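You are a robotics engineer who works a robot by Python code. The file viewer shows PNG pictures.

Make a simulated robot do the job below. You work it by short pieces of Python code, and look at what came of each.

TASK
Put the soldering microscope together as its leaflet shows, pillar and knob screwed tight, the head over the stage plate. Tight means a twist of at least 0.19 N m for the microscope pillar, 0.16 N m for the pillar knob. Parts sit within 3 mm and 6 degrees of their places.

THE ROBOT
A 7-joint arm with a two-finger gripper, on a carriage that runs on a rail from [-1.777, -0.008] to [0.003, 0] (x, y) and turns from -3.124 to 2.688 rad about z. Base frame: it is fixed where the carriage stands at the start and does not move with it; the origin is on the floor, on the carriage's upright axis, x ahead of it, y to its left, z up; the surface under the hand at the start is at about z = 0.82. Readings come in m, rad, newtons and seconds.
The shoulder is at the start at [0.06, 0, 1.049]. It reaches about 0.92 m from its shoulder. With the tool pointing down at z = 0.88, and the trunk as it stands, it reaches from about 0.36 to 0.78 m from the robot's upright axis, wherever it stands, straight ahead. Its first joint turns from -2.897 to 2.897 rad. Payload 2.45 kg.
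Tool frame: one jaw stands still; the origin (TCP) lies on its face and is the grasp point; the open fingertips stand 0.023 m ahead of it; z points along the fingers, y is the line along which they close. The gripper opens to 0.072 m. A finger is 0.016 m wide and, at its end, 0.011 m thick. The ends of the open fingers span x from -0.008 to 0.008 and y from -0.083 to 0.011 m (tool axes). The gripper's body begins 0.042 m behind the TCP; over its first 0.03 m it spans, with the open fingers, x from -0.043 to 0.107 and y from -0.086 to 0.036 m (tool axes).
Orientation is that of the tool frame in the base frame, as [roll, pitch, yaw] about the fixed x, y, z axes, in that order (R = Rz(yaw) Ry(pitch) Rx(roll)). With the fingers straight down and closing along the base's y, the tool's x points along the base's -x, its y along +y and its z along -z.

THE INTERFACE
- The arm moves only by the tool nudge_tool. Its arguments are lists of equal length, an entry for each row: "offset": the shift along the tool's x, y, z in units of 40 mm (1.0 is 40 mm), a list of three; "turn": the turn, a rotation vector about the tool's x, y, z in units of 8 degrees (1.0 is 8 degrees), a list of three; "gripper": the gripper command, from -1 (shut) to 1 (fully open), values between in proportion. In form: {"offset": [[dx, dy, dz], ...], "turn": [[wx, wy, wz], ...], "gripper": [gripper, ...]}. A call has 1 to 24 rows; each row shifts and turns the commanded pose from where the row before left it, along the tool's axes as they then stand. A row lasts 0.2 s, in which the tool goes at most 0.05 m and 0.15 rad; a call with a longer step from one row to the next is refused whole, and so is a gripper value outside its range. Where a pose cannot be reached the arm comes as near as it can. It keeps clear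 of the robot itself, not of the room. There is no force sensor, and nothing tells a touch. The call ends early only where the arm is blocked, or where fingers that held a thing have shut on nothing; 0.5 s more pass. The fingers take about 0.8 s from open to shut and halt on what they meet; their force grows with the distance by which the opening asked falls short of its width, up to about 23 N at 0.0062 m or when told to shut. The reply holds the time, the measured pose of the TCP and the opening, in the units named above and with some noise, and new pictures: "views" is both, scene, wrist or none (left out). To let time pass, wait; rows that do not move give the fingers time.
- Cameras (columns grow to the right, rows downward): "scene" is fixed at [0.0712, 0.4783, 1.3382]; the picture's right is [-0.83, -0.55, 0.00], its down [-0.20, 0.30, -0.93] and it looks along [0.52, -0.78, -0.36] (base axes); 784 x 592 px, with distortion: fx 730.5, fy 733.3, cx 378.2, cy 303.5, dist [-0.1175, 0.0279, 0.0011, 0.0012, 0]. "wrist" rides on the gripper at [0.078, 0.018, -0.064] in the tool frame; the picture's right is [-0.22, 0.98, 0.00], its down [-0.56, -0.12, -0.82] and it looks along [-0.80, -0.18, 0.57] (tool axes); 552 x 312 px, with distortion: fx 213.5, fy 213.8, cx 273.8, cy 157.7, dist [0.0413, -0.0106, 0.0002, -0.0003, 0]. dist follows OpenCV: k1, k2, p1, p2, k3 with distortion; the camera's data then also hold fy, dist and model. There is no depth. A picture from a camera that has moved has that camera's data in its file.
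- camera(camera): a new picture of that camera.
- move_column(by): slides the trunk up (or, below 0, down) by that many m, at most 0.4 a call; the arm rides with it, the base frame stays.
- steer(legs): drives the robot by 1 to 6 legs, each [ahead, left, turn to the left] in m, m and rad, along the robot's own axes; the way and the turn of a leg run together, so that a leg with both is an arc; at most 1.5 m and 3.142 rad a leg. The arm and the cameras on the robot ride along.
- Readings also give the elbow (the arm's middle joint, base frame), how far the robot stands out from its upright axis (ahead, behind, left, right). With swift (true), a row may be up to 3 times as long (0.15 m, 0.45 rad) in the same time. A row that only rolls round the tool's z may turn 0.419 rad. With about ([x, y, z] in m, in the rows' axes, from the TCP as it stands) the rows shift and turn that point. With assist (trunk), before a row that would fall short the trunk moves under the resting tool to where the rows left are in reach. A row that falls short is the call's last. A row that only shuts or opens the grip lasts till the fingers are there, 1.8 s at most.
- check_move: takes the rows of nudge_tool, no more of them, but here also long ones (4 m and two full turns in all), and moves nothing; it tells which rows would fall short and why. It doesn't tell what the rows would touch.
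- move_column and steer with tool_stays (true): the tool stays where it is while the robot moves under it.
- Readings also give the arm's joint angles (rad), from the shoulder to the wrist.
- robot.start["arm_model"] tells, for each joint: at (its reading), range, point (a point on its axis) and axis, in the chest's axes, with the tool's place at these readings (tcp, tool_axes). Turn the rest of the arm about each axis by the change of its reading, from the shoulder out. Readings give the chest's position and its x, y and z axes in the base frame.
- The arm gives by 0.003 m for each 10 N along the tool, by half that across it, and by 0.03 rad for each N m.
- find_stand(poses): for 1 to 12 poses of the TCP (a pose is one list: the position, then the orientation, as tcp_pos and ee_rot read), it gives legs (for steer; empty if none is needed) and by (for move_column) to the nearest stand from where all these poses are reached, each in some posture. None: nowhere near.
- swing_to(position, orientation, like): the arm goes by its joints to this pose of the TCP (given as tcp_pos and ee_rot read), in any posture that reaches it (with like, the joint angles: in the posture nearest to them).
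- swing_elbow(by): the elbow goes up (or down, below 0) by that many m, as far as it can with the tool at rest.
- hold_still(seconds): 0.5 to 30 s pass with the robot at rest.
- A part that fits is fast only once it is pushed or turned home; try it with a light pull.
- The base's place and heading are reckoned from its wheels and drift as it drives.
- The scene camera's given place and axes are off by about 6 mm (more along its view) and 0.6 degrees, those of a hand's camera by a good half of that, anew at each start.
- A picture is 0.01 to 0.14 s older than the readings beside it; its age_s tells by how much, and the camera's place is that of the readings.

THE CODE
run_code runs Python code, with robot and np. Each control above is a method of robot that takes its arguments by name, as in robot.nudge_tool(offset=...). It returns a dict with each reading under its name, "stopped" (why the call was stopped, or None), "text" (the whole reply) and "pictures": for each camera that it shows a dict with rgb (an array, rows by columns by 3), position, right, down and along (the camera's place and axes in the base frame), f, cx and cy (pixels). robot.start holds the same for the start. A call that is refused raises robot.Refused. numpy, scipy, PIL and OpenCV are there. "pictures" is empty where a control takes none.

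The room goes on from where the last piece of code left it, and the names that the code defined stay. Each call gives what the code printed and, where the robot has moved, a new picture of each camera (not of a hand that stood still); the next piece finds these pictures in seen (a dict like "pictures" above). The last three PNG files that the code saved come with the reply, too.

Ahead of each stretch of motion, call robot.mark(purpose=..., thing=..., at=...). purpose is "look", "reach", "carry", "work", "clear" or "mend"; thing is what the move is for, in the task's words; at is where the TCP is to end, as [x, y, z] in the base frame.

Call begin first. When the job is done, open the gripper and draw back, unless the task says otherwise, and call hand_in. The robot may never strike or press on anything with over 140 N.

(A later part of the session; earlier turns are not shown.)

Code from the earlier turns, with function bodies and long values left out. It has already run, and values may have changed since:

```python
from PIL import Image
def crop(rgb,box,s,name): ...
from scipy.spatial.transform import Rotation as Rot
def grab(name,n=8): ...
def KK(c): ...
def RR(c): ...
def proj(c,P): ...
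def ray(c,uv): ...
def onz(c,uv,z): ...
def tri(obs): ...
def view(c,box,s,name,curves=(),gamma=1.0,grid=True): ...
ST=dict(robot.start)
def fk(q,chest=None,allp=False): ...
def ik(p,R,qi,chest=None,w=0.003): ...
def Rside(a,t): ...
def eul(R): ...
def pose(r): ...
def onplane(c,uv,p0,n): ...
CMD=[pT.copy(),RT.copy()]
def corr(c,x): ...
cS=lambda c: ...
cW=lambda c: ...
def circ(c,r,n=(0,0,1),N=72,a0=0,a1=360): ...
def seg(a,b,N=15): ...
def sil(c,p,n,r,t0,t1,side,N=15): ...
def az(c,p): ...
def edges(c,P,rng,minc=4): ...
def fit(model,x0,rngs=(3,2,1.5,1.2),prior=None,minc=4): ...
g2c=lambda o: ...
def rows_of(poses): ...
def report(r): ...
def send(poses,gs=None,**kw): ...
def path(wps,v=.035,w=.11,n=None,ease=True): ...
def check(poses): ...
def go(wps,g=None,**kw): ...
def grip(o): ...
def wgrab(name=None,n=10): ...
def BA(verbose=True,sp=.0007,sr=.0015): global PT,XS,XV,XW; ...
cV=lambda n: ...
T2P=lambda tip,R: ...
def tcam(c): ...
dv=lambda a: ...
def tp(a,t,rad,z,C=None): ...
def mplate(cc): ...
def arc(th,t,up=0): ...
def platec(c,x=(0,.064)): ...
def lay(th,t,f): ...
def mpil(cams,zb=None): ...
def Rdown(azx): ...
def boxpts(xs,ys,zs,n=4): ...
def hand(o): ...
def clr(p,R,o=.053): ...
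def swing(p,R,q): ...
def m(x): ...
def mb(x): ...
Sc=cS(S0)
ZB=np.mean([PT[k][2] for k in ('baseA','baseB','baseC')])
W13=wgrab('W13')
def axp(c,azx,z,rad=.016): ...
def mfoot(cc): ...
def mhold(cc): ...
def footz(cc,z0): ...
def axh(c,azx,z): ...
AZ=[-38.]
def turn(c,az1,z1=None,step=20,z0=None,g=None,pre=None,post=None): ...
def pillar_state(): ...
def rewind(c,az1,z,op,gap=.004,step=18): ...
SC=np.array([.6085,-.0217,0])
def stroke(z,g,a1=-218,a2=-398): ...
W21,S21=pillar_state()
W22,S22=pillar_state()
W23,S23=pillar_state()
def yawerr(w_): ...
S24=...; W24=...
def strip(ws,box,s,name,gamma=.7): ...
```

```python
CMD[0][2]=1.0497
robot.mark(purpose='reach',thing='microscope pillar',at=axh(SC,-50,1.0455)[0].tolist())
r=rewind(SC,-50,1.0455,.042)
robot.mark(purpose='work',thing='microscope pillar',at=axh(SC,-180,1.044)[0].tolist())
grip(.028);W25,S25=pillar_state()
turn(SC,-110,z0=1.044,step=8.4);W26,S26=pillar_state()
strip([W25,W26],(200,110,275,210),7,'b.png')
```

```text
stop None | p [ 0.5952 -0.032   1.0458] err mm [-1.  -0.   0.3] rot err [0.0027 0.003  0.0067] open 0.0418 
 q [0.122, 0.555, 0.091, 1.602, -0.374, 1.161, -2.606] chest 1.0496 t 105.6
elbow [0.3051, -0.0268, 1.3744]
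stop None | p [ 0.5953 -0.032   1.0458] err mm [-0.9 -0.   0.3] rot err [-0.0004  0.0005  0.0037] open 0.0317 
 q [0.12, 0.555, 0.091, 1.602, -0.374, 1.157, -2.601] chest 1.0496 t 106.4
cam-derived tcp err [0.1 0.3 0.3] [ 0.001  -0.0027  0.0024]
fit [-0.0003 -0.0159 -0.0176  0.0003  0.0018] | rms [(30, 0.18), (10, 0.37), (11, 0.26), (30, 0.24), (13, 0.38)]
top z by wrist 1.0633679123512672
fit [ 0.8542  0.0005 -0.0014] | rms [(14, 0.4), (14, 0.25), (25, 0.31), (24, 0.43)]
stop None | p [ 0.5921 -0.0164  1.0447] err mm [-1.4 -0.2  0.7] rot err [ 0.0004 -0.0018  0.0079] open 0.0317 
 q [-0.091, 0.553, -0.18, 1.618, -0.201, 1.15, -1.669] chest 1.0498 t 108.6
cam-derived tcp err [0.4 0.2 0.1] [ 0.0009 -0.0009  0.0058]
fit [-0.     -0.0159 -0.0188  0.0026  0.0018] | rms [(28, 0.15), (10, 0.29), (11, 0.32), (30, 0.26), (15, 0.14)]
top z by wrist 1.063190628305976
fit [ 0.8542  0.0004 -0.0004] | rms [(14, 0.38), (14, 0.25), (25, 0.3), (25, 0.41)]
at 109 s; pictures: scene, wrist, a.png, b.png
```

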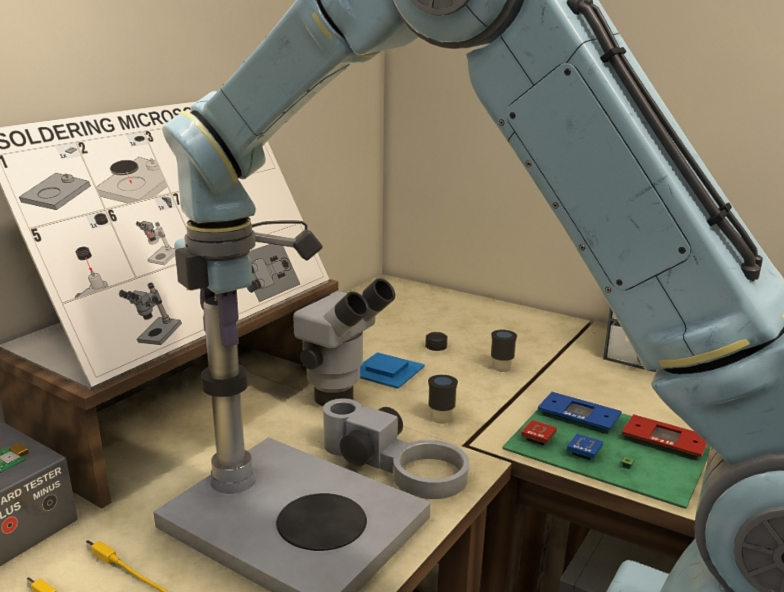

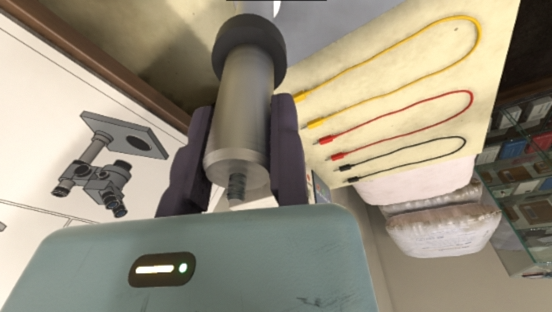

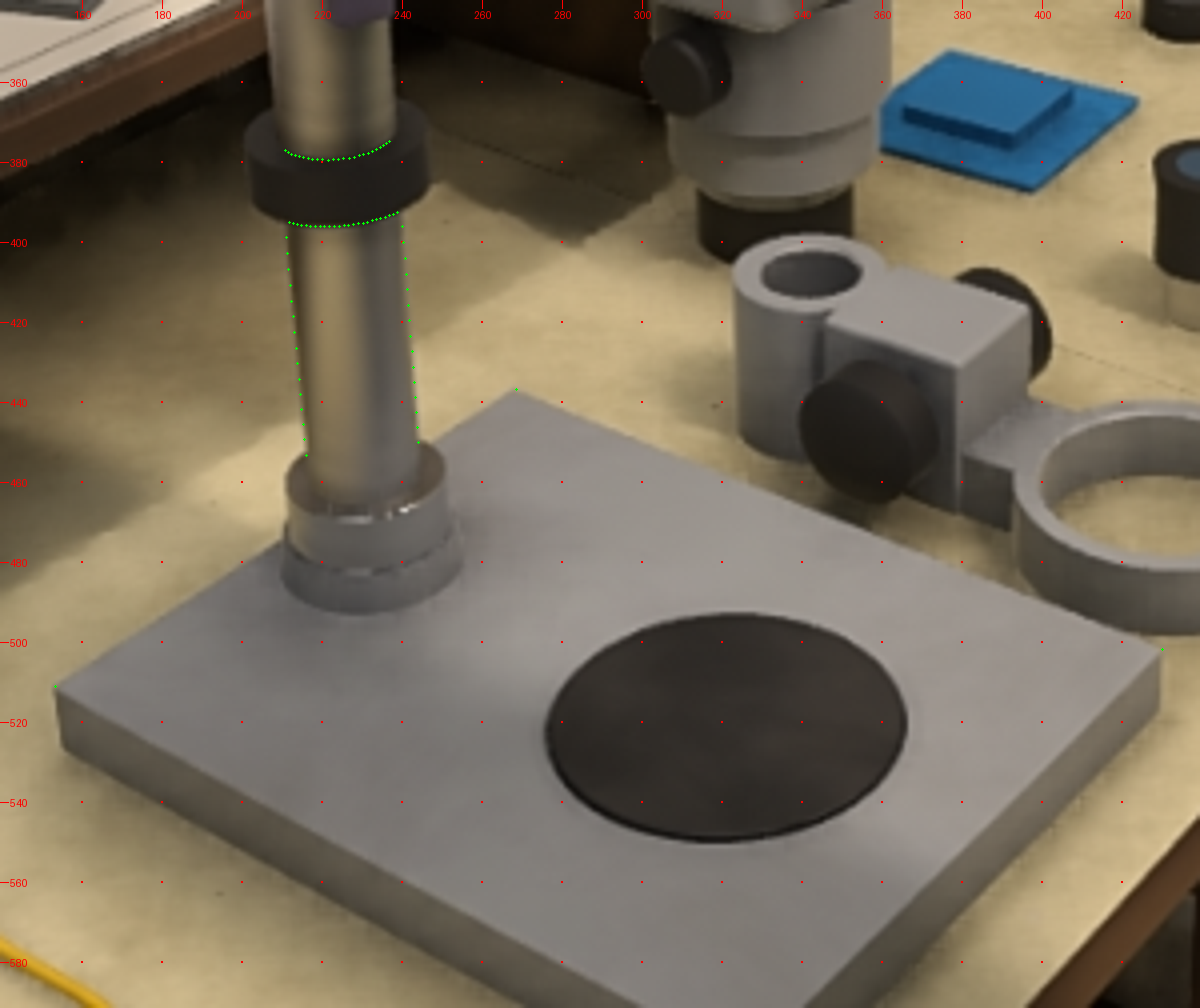

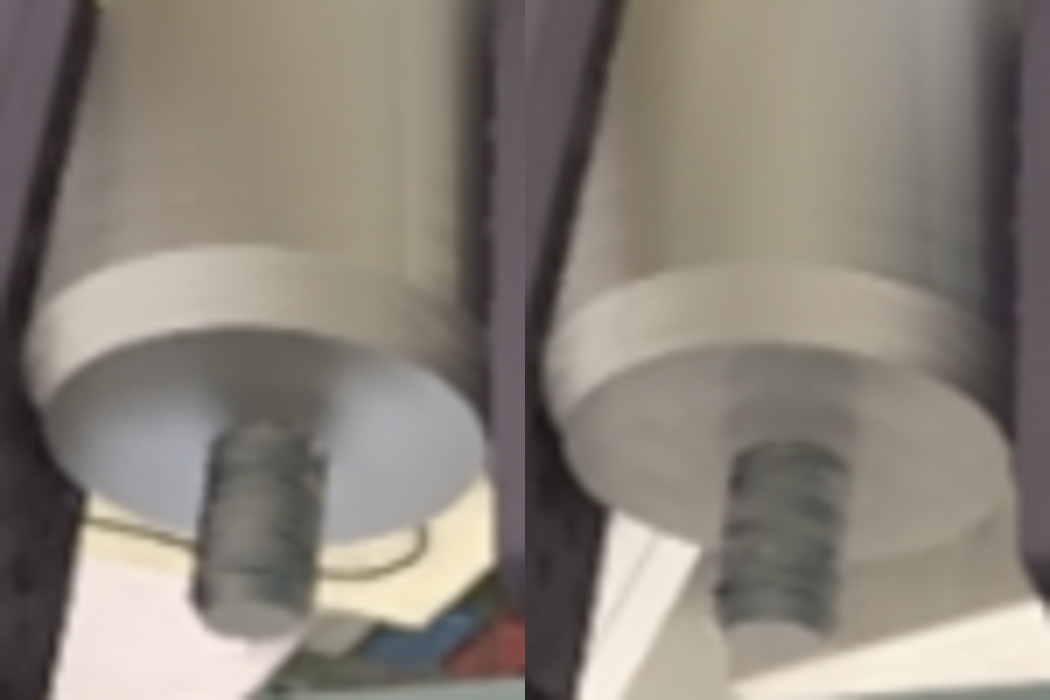

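```python
turn(SC,-134,z0=1.0432,step=8.4,g=0.0);W27,S27=pillar_state()
print('yaw err',yawerr(W27))
def basefit(cc):
    def m(x):
        Rz=Rot.from_rotvec([0,0,x[2]]).as_matrix();c0=np.array([.6088,-.0217,ZB]);T=lambda p:(Rz@(np.array(p)-c0)+c0+[x[0],x[1],0])
        A,B,C,D=[T(PT['base'+k]) for k in 'ABCD'];L=lambda a,b,s0,s1:seg(a+(b-a)*s0,a+(b-a)*s1,25)
        return [(cc,L(C,D,.05,.8)),(cc,L(A,D,.05,.7)),(cc,L(C,B,.05,.35))]
    return fit(m,[0,0,0],rngs=(4,2,1.5))
B0=basefit(Sc);basefit(S27)
```

```text
stop None | p [ 0.5966 -0.0104  1.0444] err mm [-0.4  0.2  1.2] rot err [0.0004 0.0018 0.0147] open 0.0317 
 q [-0.166, 0.569, -0.276, 1.604, -0.141, 1.164, -1.3] chest 1.0498 t 109.6
cam-derived tcp err [-0.8 -0.2  0.6] [ 0.     -0.0022  0.0135]
fit [ 0.0007 -0.0159 -0.0192  0.001   0.0021] | rms [(28, 0.17), (10, 0.31), (11, 0.39), (30, 0.27), (15, 0.09)]
top z by wrist 1.0633304822590803
fit [0.8541 0.0004 0.0003] | rms [(14, 0.36), (14, 0.28), (25, 0.31), (24, 0.44)]
yaw err 0.013492979871918649
fit [-0.0002  0.0008 -0.0036] | rms [(25, 0.11), (25, 0.26), (25, 0.24)]
fit [-0.      0.0012 -0.0053] | rms [(25, 0.16), (25, 0.24), (25, 0.24)]
at 110 s; pictures: scene, wrist, a.png
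```

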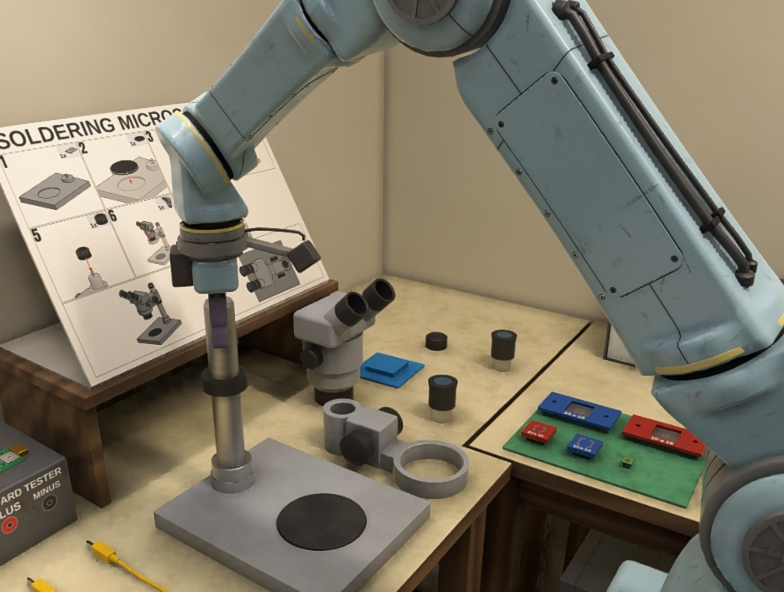

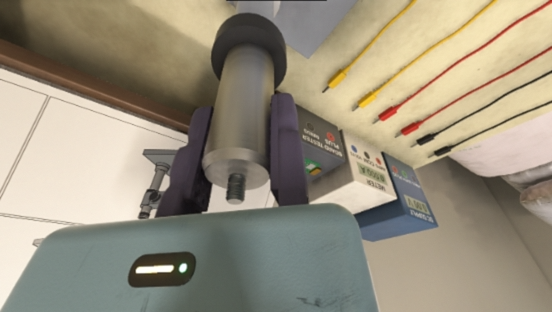

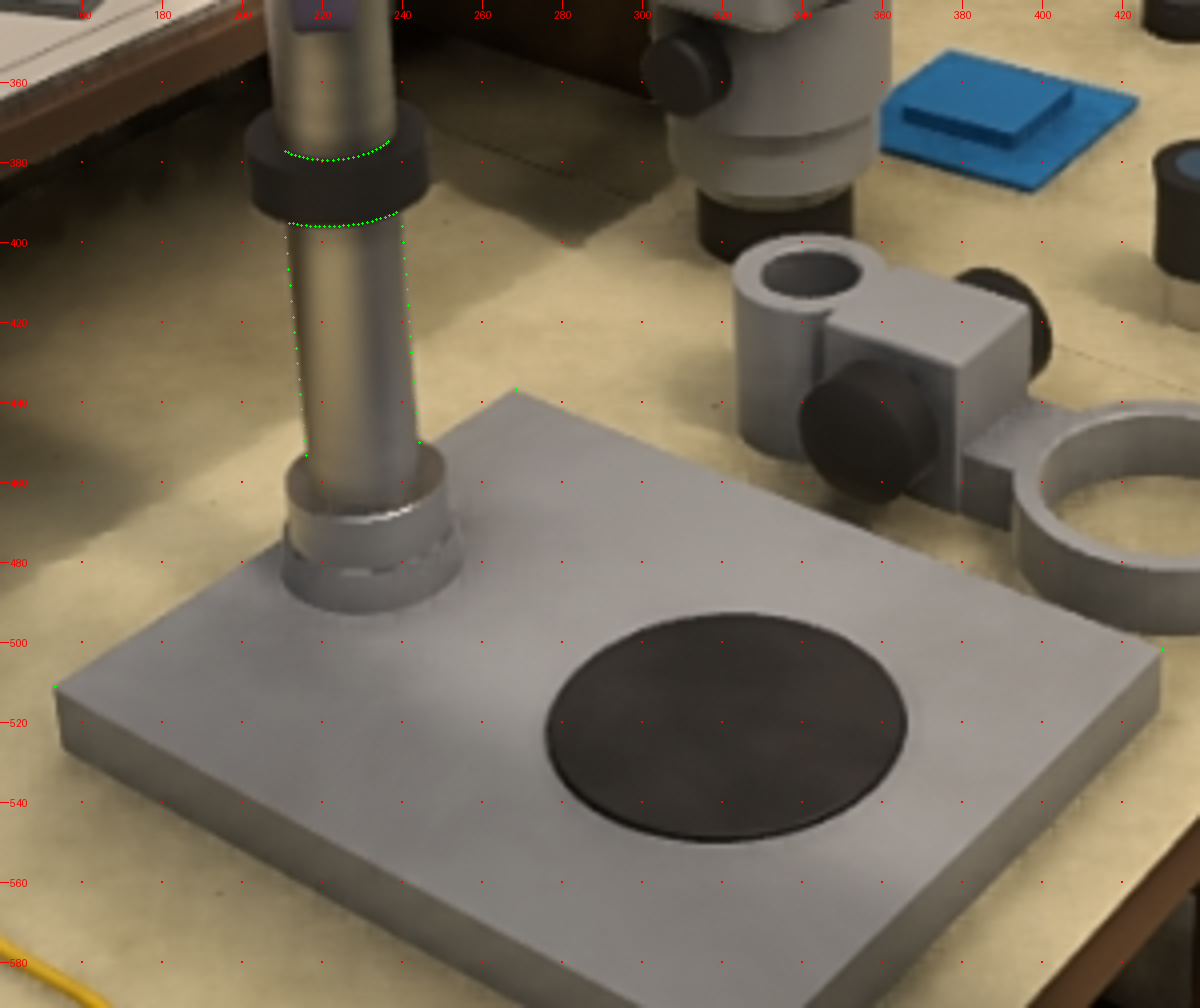

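```python
robot.mark(purpose='clear',thing='microscope pillar',at=(CMD[0]+[0,0,.07]).tolist())
r=grip(.05)
W12c=cV('W12');W0c=cV('W0');W13c=cW(W13)
def m(x):
    b=np.array(x[0:3]);g=np.array(x[5:8]);out=[]
    for cc in (Sc,W12c,W0c):
        a=az(cc,b);out+=[(cc,circ(b,x[3],N=30,a0=0,a1=350)),(cc,circ(g,x[8],N=40,a0=40,a1=320)),(cc,circ(g,x[9],N=40,a0=40,a1=320)),(cc,circ(b,x[4],N=20,a0=-60,a1=100))]
    return out
xc=fit(m,[.569,-.182,.875,.017,.025,.439,-.185,.841,.039,.046],rngs=(2,1.5,1.2))
view(Sc,(310,385,485,510),8,'a.png',[P for c,P in m(xc) if c is Sc],gamma=.6)
for n,uv,z in [('blk1',(378.5,430.3),xc[2]),('blk2',(397,416),xc[2]),('blk3',(345.3,419.3),xc[2]),('neck top near block',(380.5,453),xc[7]),('neck top near ring',(393.5,457),xc[7]),('neck far',(397,439),xc[7]),('neck bottom',(392.3,472.3),.8207),('blk bottom',(378.5,468),.8207)]: print(n,onz(Sc,uv,z))
def mk(x):
    c=np.array(x[:3]);n=np.array([-.02,1,0]);return [(Sc,circ(c,x[3],n,N=20,a0=-40,a1=110)),(W12c,circ(c,x[3],n,N=12,a0=-110,a1=-10)),(Sc,circ(c-n*x[4],x[3],n,N=12,a0=-200,a1=-90))]
xk=fit(mk,[.523,-.148,.848,.021,.012],rngs=(4,3,2,1.2))
view(Sc,(310,385,485,510),8,'b.png',[P for c,P in mk(xk) if c is Sc],gamma=.6)
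```

```text
stop None | p [ 0.5975 -0.0108  1.0437] err mm [ 0.5 -0.2  0.5] rot err [-0.0004 -0.0004  0.0007] open 0.0498 
 q [-0.168, 0.571, -0.279, 1.606, -0.138, 1.162, -1.29] chest 1.0498 t 110.5
fit [ 0.5692 -0.1825  0.8751  0.0161  0.0249  0.4395 -0.1868  0.843   0.0383  0.0459] | rms [(30, 0.36), (40, 0.37), (40, 0.23), (20, 0.29), (30, 0.4), (40, 0.47), (37, 0.47), (16, 0.3), (30, 0.29), (31, 0.3), (38, 0.25), (9, 0.4)]
blk1 [ 0.5004 -0.1634  0.8751]
blk2 [ 0.5005 -0.205   0.8751]
blk3 [ 0.5488 -0.1615  0.8751]
neck top near block [ 0.4981 -0.1649  0.843 ]
neck top near ring [ 0.4801 -0.1665  0.843 ]
neck far [ 0.4988 -0.2036  0.843 ]
neck bottom [ 0.4812 -0.166   0.8207]
blk bottom [ 0.5003 -0.1641  0.8207]
fit [ 0.523  -0.1416  0.8499  0.0206  0.0156] | rms [(20, 0.15), (12, 0.44), (11, 0.18)]
at 111 s; pictures: scene, wrist, a.png, b.png
```

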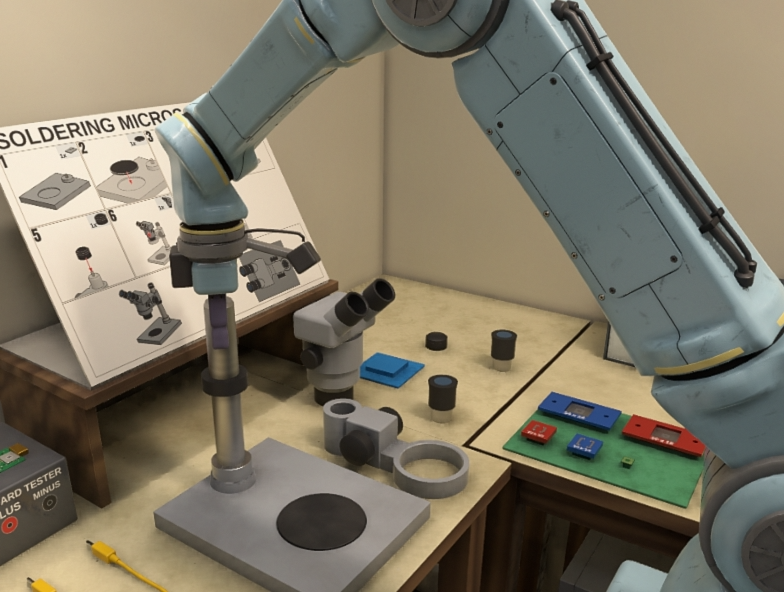

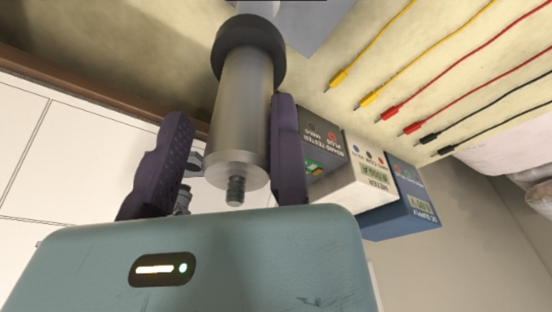

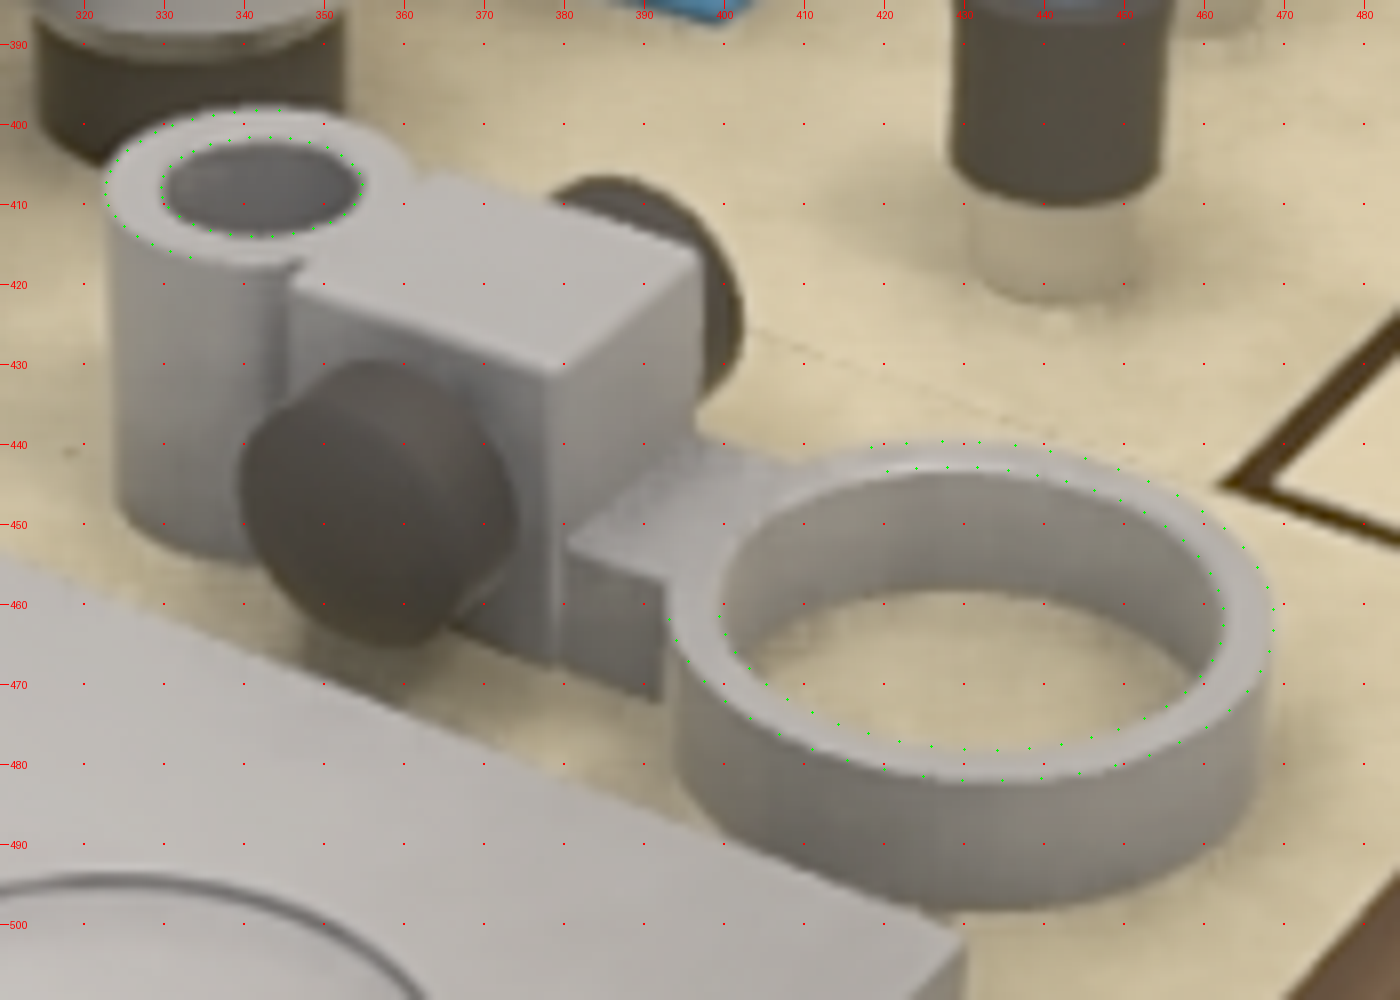

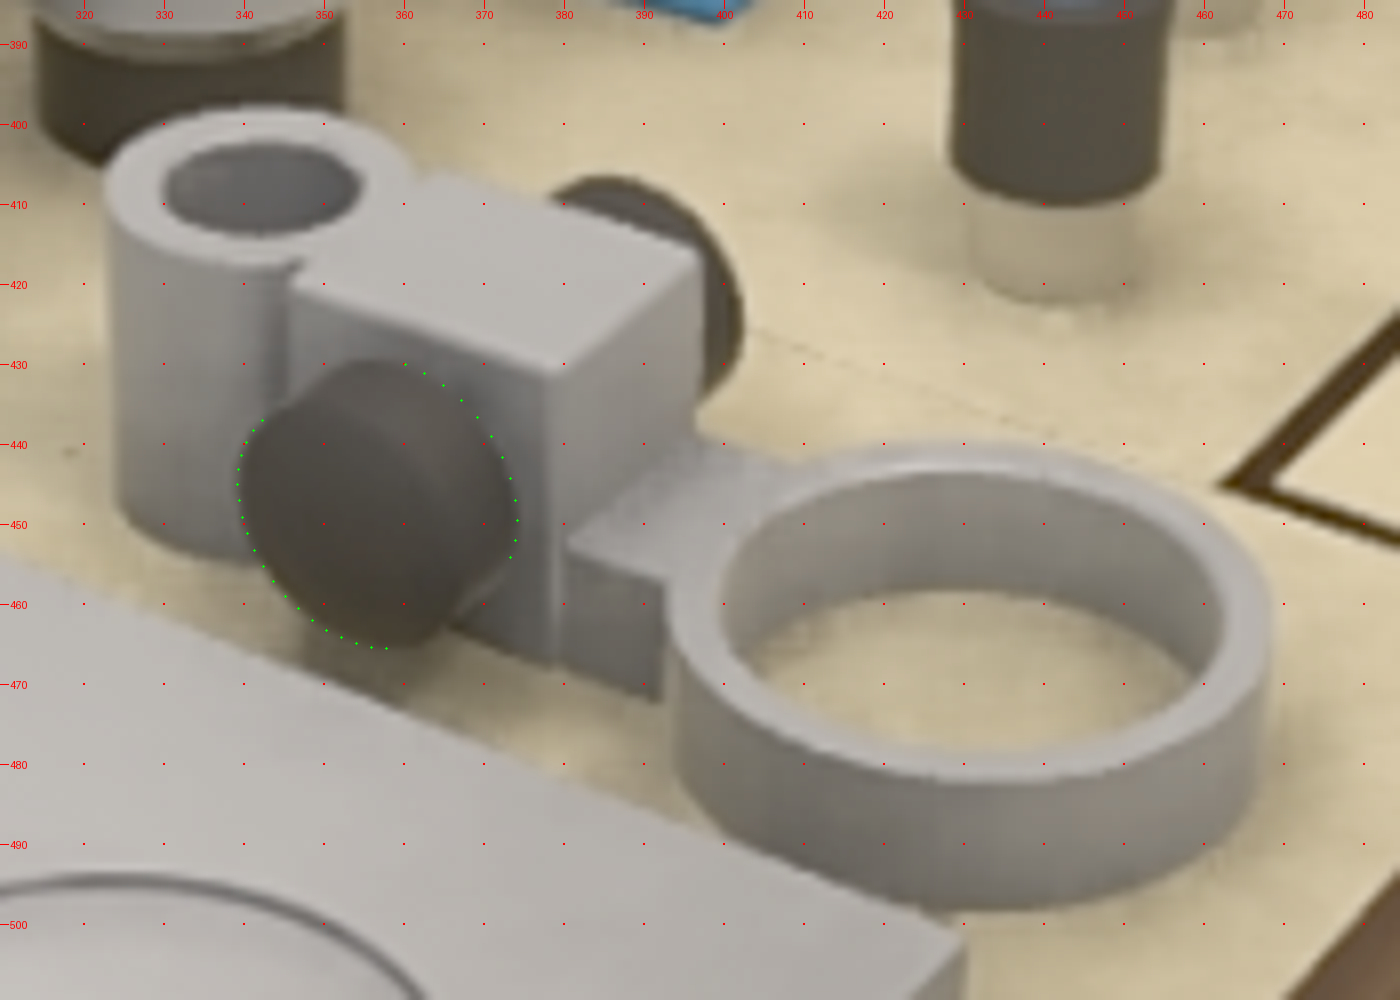

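```python
BORE=np.array([.5692,-.1825,0]);RING=np.array([.4395,-.1868,0]);U=(RING-BORE)/np.linalg.norm(RING-BORE);azc=np.degrees(np.arctan2(U[1],U[0]));print(azc)
Rc_=Rdown(azc)
def cg(u,v,z): return (BORE+u*U+v*Rc_[:,1]+[0,0,z],Rc_)
p0=CMD[0].copy();R0=CMD[1].copy()
r0=[(p0+.004*R0[:,1]+[0,0,.008],R0),(p0+.006*R0[:,1]+[0,0,.035],R0)]
robot.mark(purpose='reach',thing='focus carrier with the head ring',at=cg(.0755,.022,.848)[0].tolist())
r=go(r0+[(p0+.004*R0[:,1]+[-.002,-.004,.072],R0),([.555,-.07,1.125],Rdown(-150)),([.50,-.15,1.03],Rdown(-172)),cg(.079,.026,.94),cg(.079,.026,.905)],v=.028)
W28=wgrab('W28');S28=grab('scene');W28c=cW(W28)
def mring(cc,z):
    def m(x):
        g=np.array([x[0],x[1],x[2]]);return [(cc,circ(g,.0383,N=30,a0=-75,a1=75)),(cc,circ(g,.046,N=15,a0=35,a1=80)),(cc,circ(g,.046,N=15,a0=-80,a1=-35))]
    return m
xg=fit(mring(W28c,0),[RING[0],RING[1],.843])
view(W28c,(100,0,420,220),4.5,'a.png',[P for c,P in mring(W28c,0)(xg)]+[circ(BORE+[0,0,.8751],.0163)],gamma=.8)
```

```text
-178.1011438330749
stop None | p [ 0.4903 -0.1589  0.9056] err mm [0.9 0.2 0.6] rot err [-0.0037  0.0019  0.0025] open 0.0498 
 q [0.072, 0.663, -0.375, 2.016, 0.284, 0.627, -0.956] chest 1.0493 t 114.2
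cam-derived tcp err [ 0.2 -1.4 -0.2] [-0.0052  0.0015  0.0018]
fit [ 0.4389 -0.1876  0.8431] | rms [(27, 0.42), (10, 0.24), (15, 0.45)]
at 114 s; pictures: scene, wrist, a.png
```

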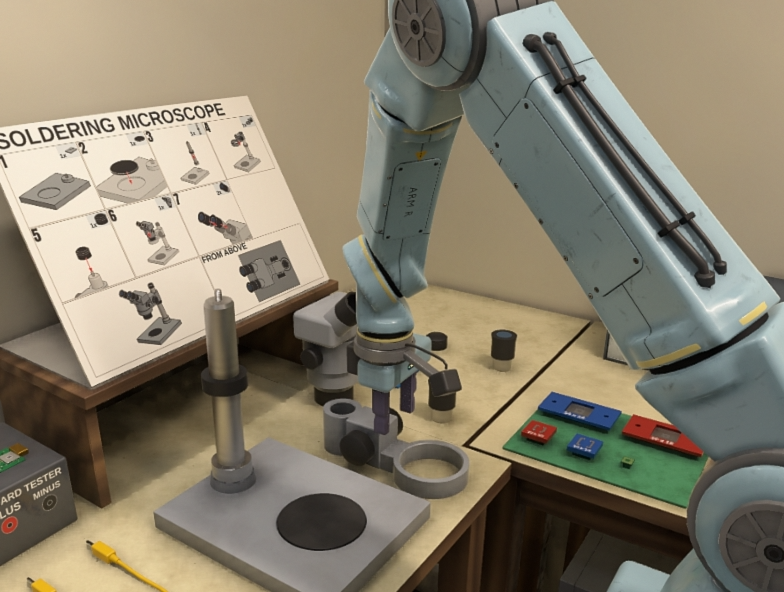

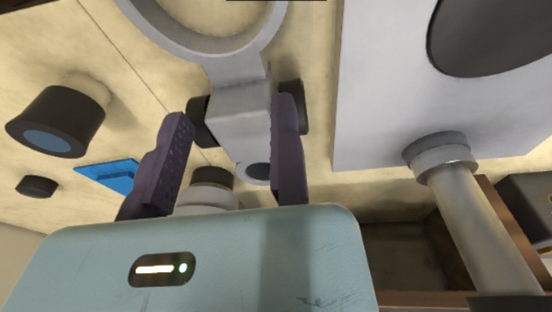

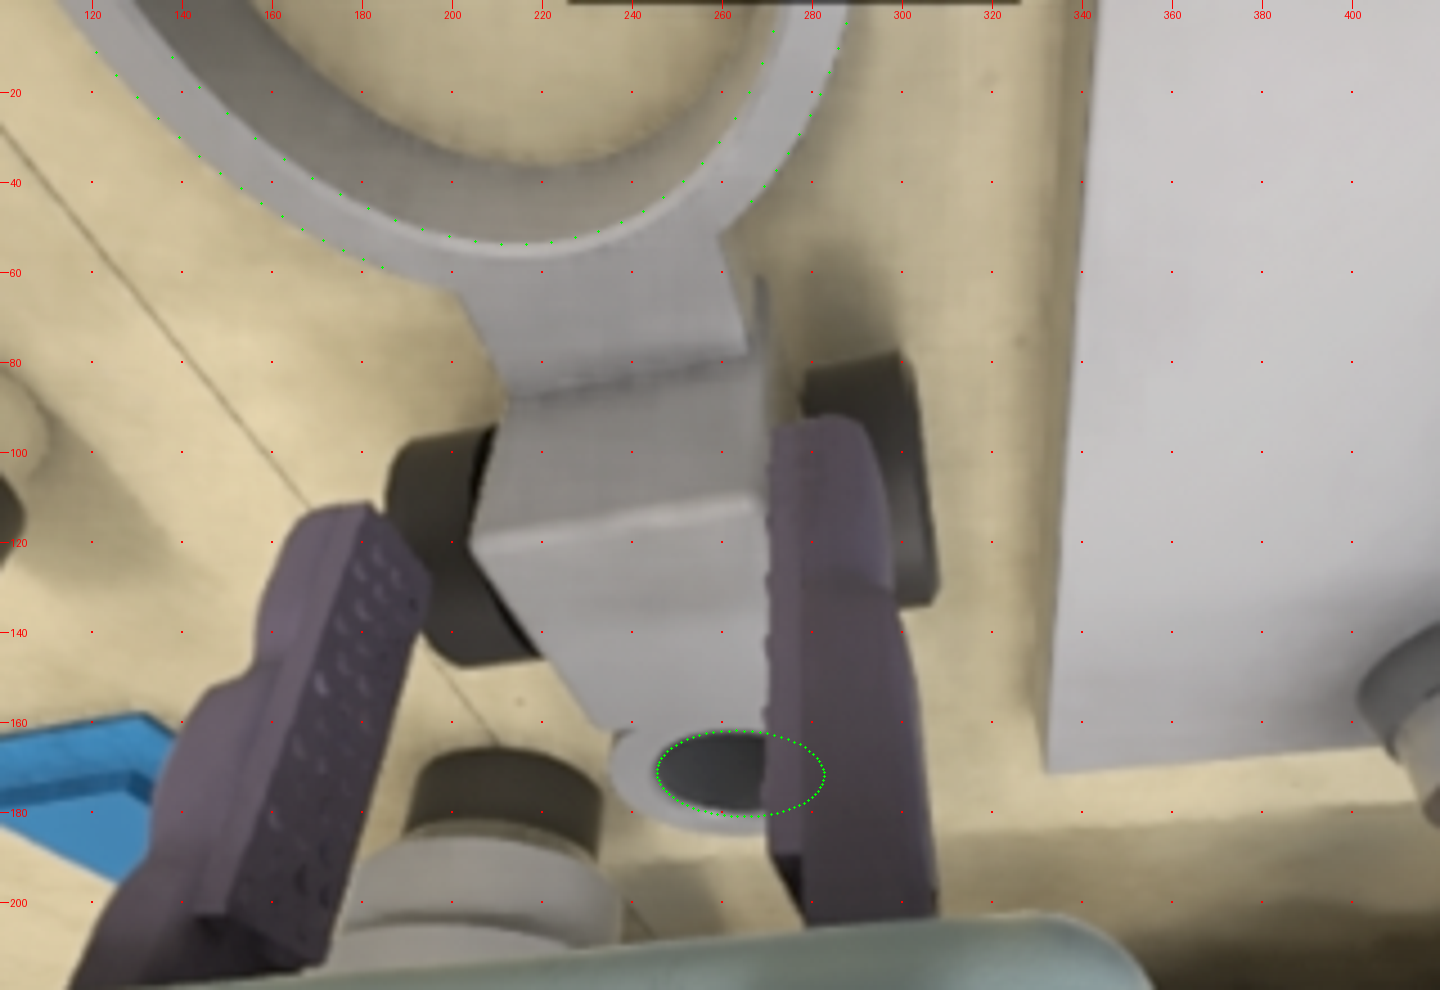

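```python
V=Rc_[:,1]
def uv_(p): d=p-BORE;return np.round([d@U*1e3,d@V*1e3],1)
for n,uv,z in [('blk L',(203,120.5),.8751),('blk R',(268.5,110.5),.8751),('neck L ring',(200.5,64),.843),('neck R ring',(259.5,51),.843),('neck L blk',(213,88),.843),('neck R blk',(265.7,78.7),.843),('blk R bottom',(269,60.5),.8207),('knob R in',(278.5,82),.860),('knob R out',(299,77.5),.860),('knob L',(190,97.5),.860)]: print(n,uv_(onz(W28c,uv,z)))
print('tcp',uv_(W28['tp']))
print('knob',onz(W28c,(34,189.5),.84),onz(Sc,(436,336),.84), 'ep1',onz(W28c,(48,140.5),.8773))
```

```text
blk L [ 70.  -21.8]
blk R [69.5 20.8]
neck L ring [ 88.4 -20.3]
neck R ring [88.7 19.2]
neck L blk [ 69.8 -20.7]
neck R blk [69.2 18.2]
blk R bottom [68.5 20. ]
knob R in [76.9 28.5]
knob R out [77.3 41.1]
knob L [ 77.4 -30.1]
tcp [78.5 25.4]
knob [ 0.6144 -0.5072  0.84  ] [ 0.6226 -0.5188  0.84  ] ep1 [ 0.4979 -0.3168  0.8773]
at 114 s; pictures: none, as the robot has not moved
```

```python
r=send([cg(.079,.0258,.893),cg(.079,.0258,.870),cg(.0785,.025,.854),cg(.0765,.0235,.8485),cg(.0757,.0218,.8478),cg(.0757,.0218,.8478)],[.05]*5+[0])
W29=wgrab('W29');S29=grab('scene');W29c=cW(W29)
xg=fit(mring(W29c,0),[RING[0],RING[1],.843]);print(uv_(W29['tp']))
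view(W29c,(0,0,420,240),3.4,'a.png',[P for c,P in mring(W29c,0)(xg)],gamma=.8)
view(cS(S29),(310,365,485,510),8,'b.png',[circ(BORE+[0,0,.8751],.0163),circ(RING+[0,0,.843],.046)],gamma=.7)
```

```text
stop None | p [ 0.4933 -0.1628  0.8482] err mm [0.5 0.4 0.4] rot err [-0.0026 -0.0011  0.0005] open 0.0436 
 q [0.133, 0.784, -0.302, 2.004, 0.4, 0.497, -0.997] chest 1.0491 t 116.4
cam-derived tcp err [1.  0.1 0.5] [-0.002  -0.0013  0.0001]
fit [ 0.4383 -0.1864  0.8436] | rms [(23, 0.42), (9, 0.65), (15, 0.48)]
[74.9 22. ]
at 116 s; pictures: scene, wrist, a.png, b.png
```

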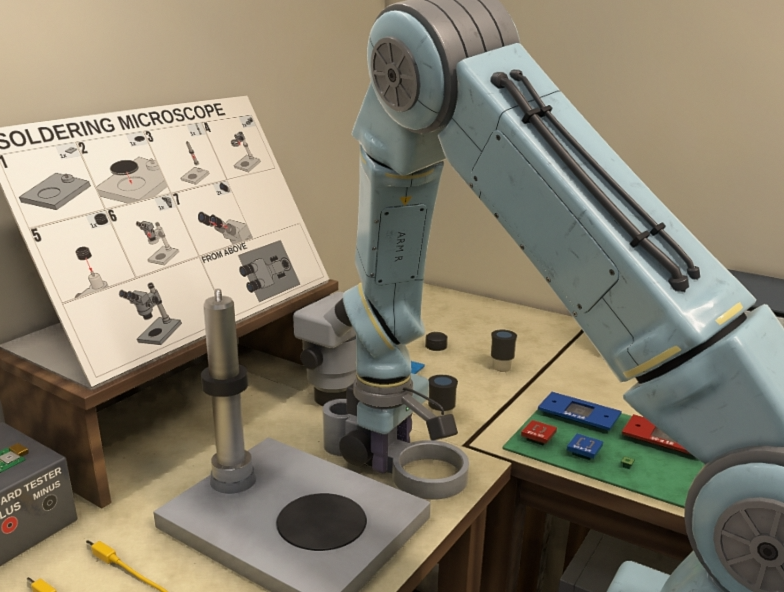

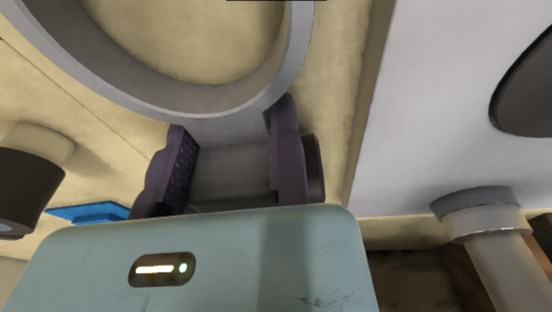

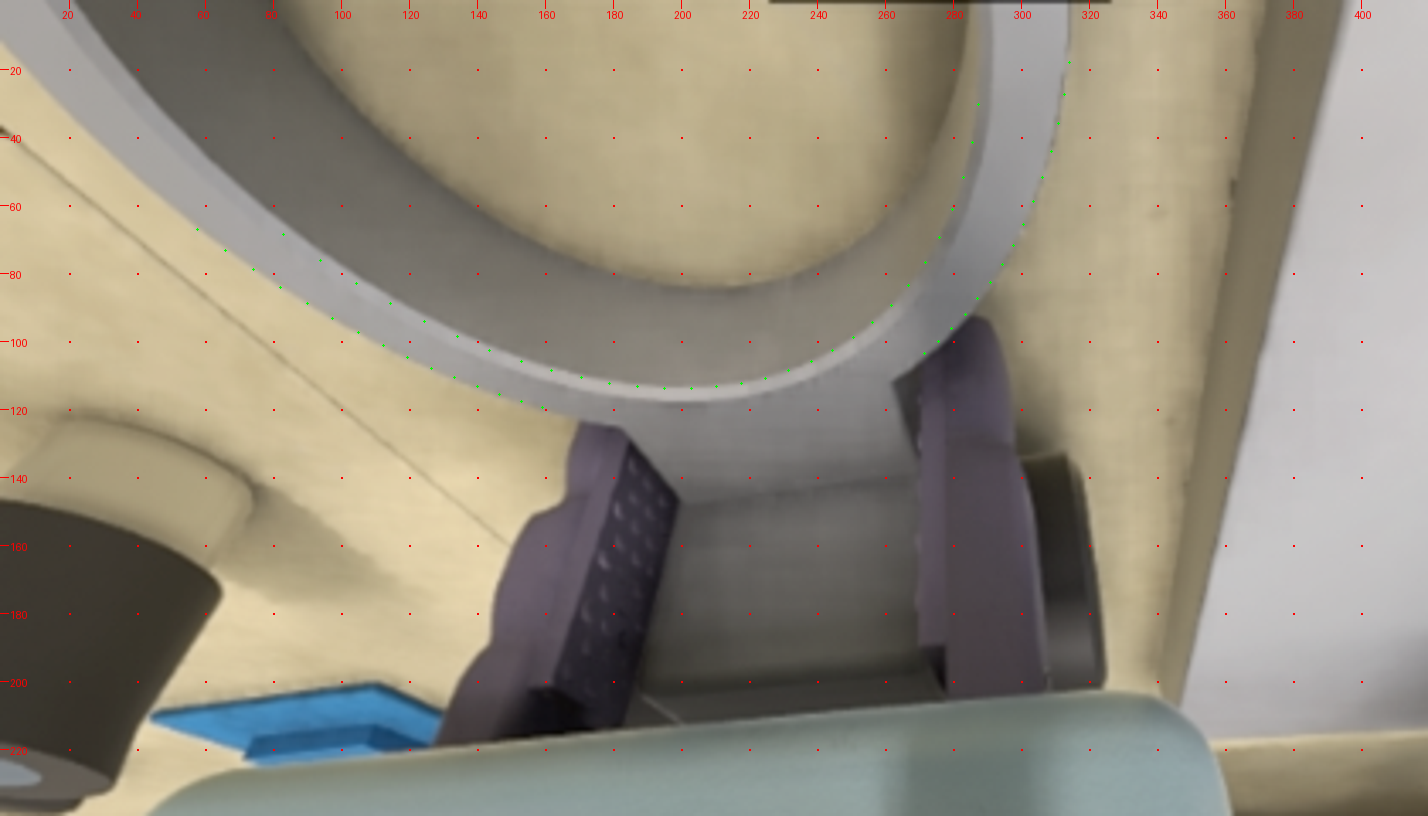

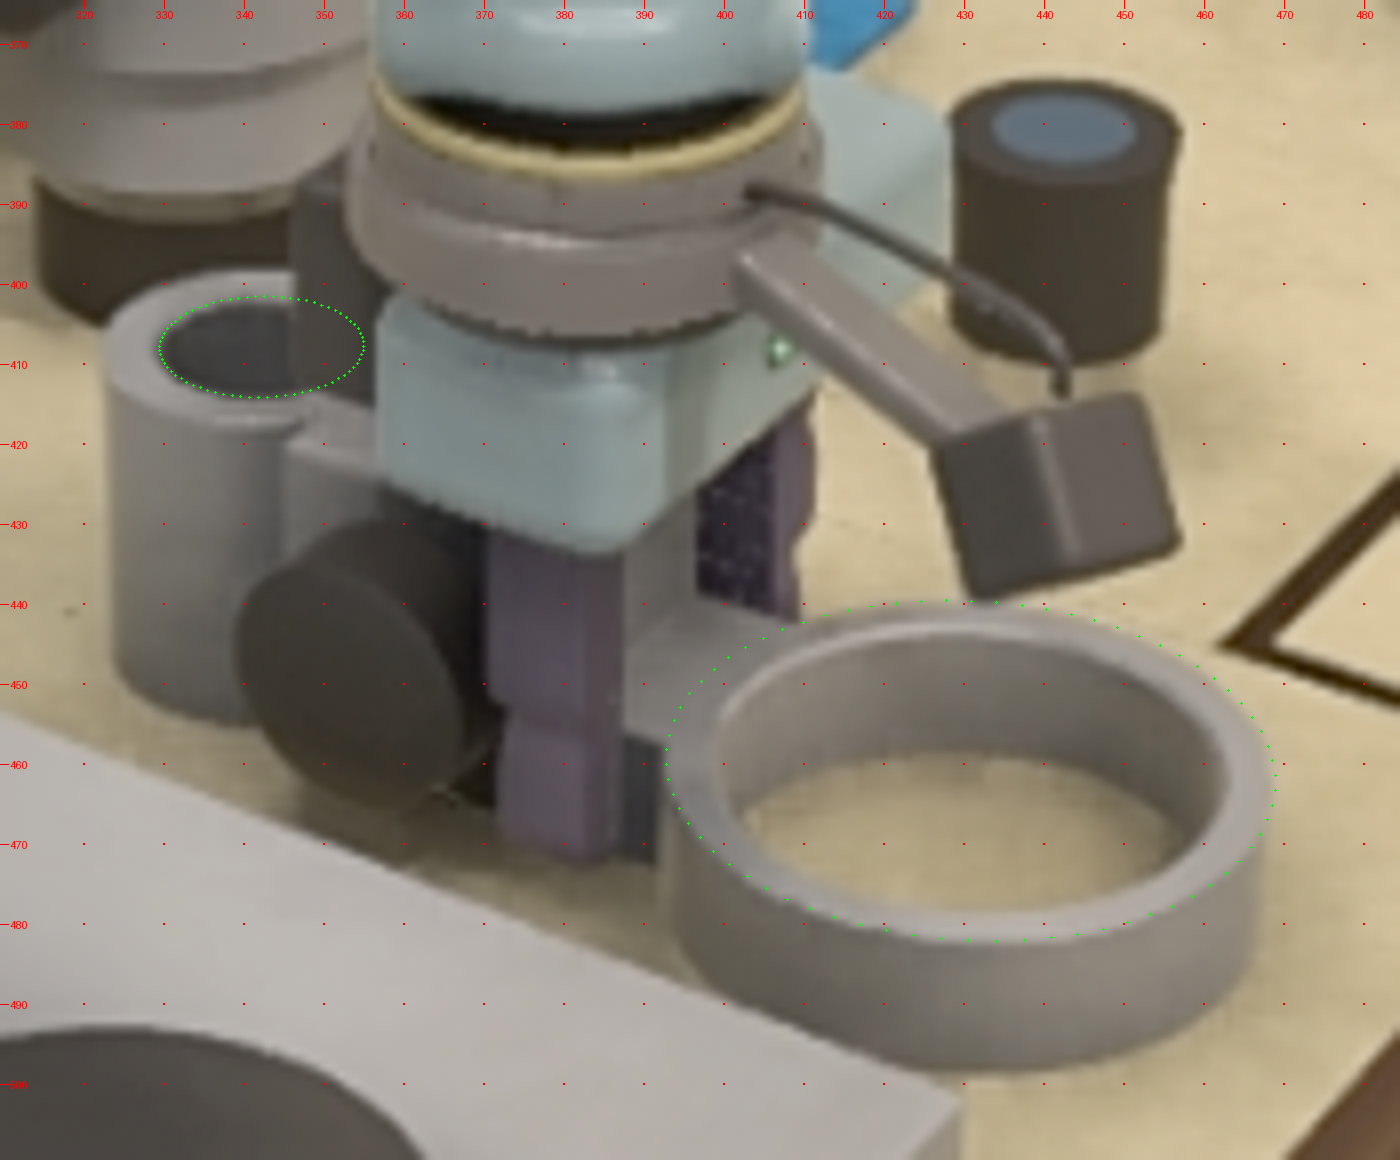

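```python
BT=np.array([-.0748,-.0220,.0275])
PAX=np.array([.6090,-.0213,0])
def cp(xy,zb,azx=-180):
    R=Rdown(azx);return (np.array([xy[0],xy[1],zb])-R@BT,R)
robot.mark(purpose='carry',thing='focus carrier with the head ring',at=cp(PAX,.979)[0].tolist())
r=go([cp([.566,-.179],.86,azc),cp([.553,-.14],1.02,-179),cp([.572,-.085],1.092,-179.5),cp([.606,-.026],1.094),cp(PAX,1.080),cp(PAX,1.069)],v=.026)
W30=wgrab('W30');S30=grab('scene');S30c=cS(S30);W30c=cW(W30)
def mringT(cc):
    def m(x):
        g=np.array(x[:3]);n=np.array([x[3],x[4],1]);return [(cc,circ(g,.046,n,N=25,a0=100,a1=145)),(cc,circ(g,.046,n,N=25,a0=215,a1=265)),(cc,circ(g+n*.022,.0383,n,N=30,a0=130,a1=230))]
    return m
g0=fit(mringT(tcam(W29)),[.0555,-.022,.0053,0,0],prior=lambda x:x[3:]/.003);g1=fit(mringT(tcam(W30)),g0,prior=lambda x:x[3:]/.003)
def carc(w_):
    b=w_['tp']+w_['tR']@BT;n=-w_['tR'][:,2];g=b+.13*w_['tR'][:,0]
    return [circ(b,.025,n),circ(b+.0545*n,.025,n),circ(g,.046,n),circ(g+.022*n,.046,n)]
view(S30c,(180,215,380,340),7,'a.png',carc(W30)+[circ(PAX+[0,0,1.063],.0141),sil(S30c,PAX,[0,0,1],.016,.99,1.055,1),sil(S30c,PAX,[0,0,1],.016,.99,1.055,-1)],gamma=.8)
view(W30c,(0,0,420,240),3.4,'b.png',[circ(PAX+[0,0,.979],.025),circ(PAX+[0,0,ZB],.0268),circ(PAX+[0,0,.964],.025)],gamma=.8)
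```

```text
stop None | p [0.5348 0.0007 1.0968] err mm [0.6 0.  0.3] rot err [ 0.0046  0.004  -0.0006] open 0.0436 
 q [-0.394, 0.4, -0.527, 1.763, -0.108, 1.227, -0.555] chest 1.0478 t 120.3
cam-derived tcp err [ 0.3 -0.6 -2.9] [-0.0001  0.0031  0.0016]
fit [ 0.0553 -0.022   0.005   0.0004  0.007 ] | rms [(24, 0.6), (25, 0.25), (28, 0.36)]
fit [ 0.0553 -0.0217  0.005   0.0001  0.0006] | rms [(25, 0.24), (25, 0.28), (29, 0.26)]
at 120 s; pictures: scene, wrist, a.png, b.png
```

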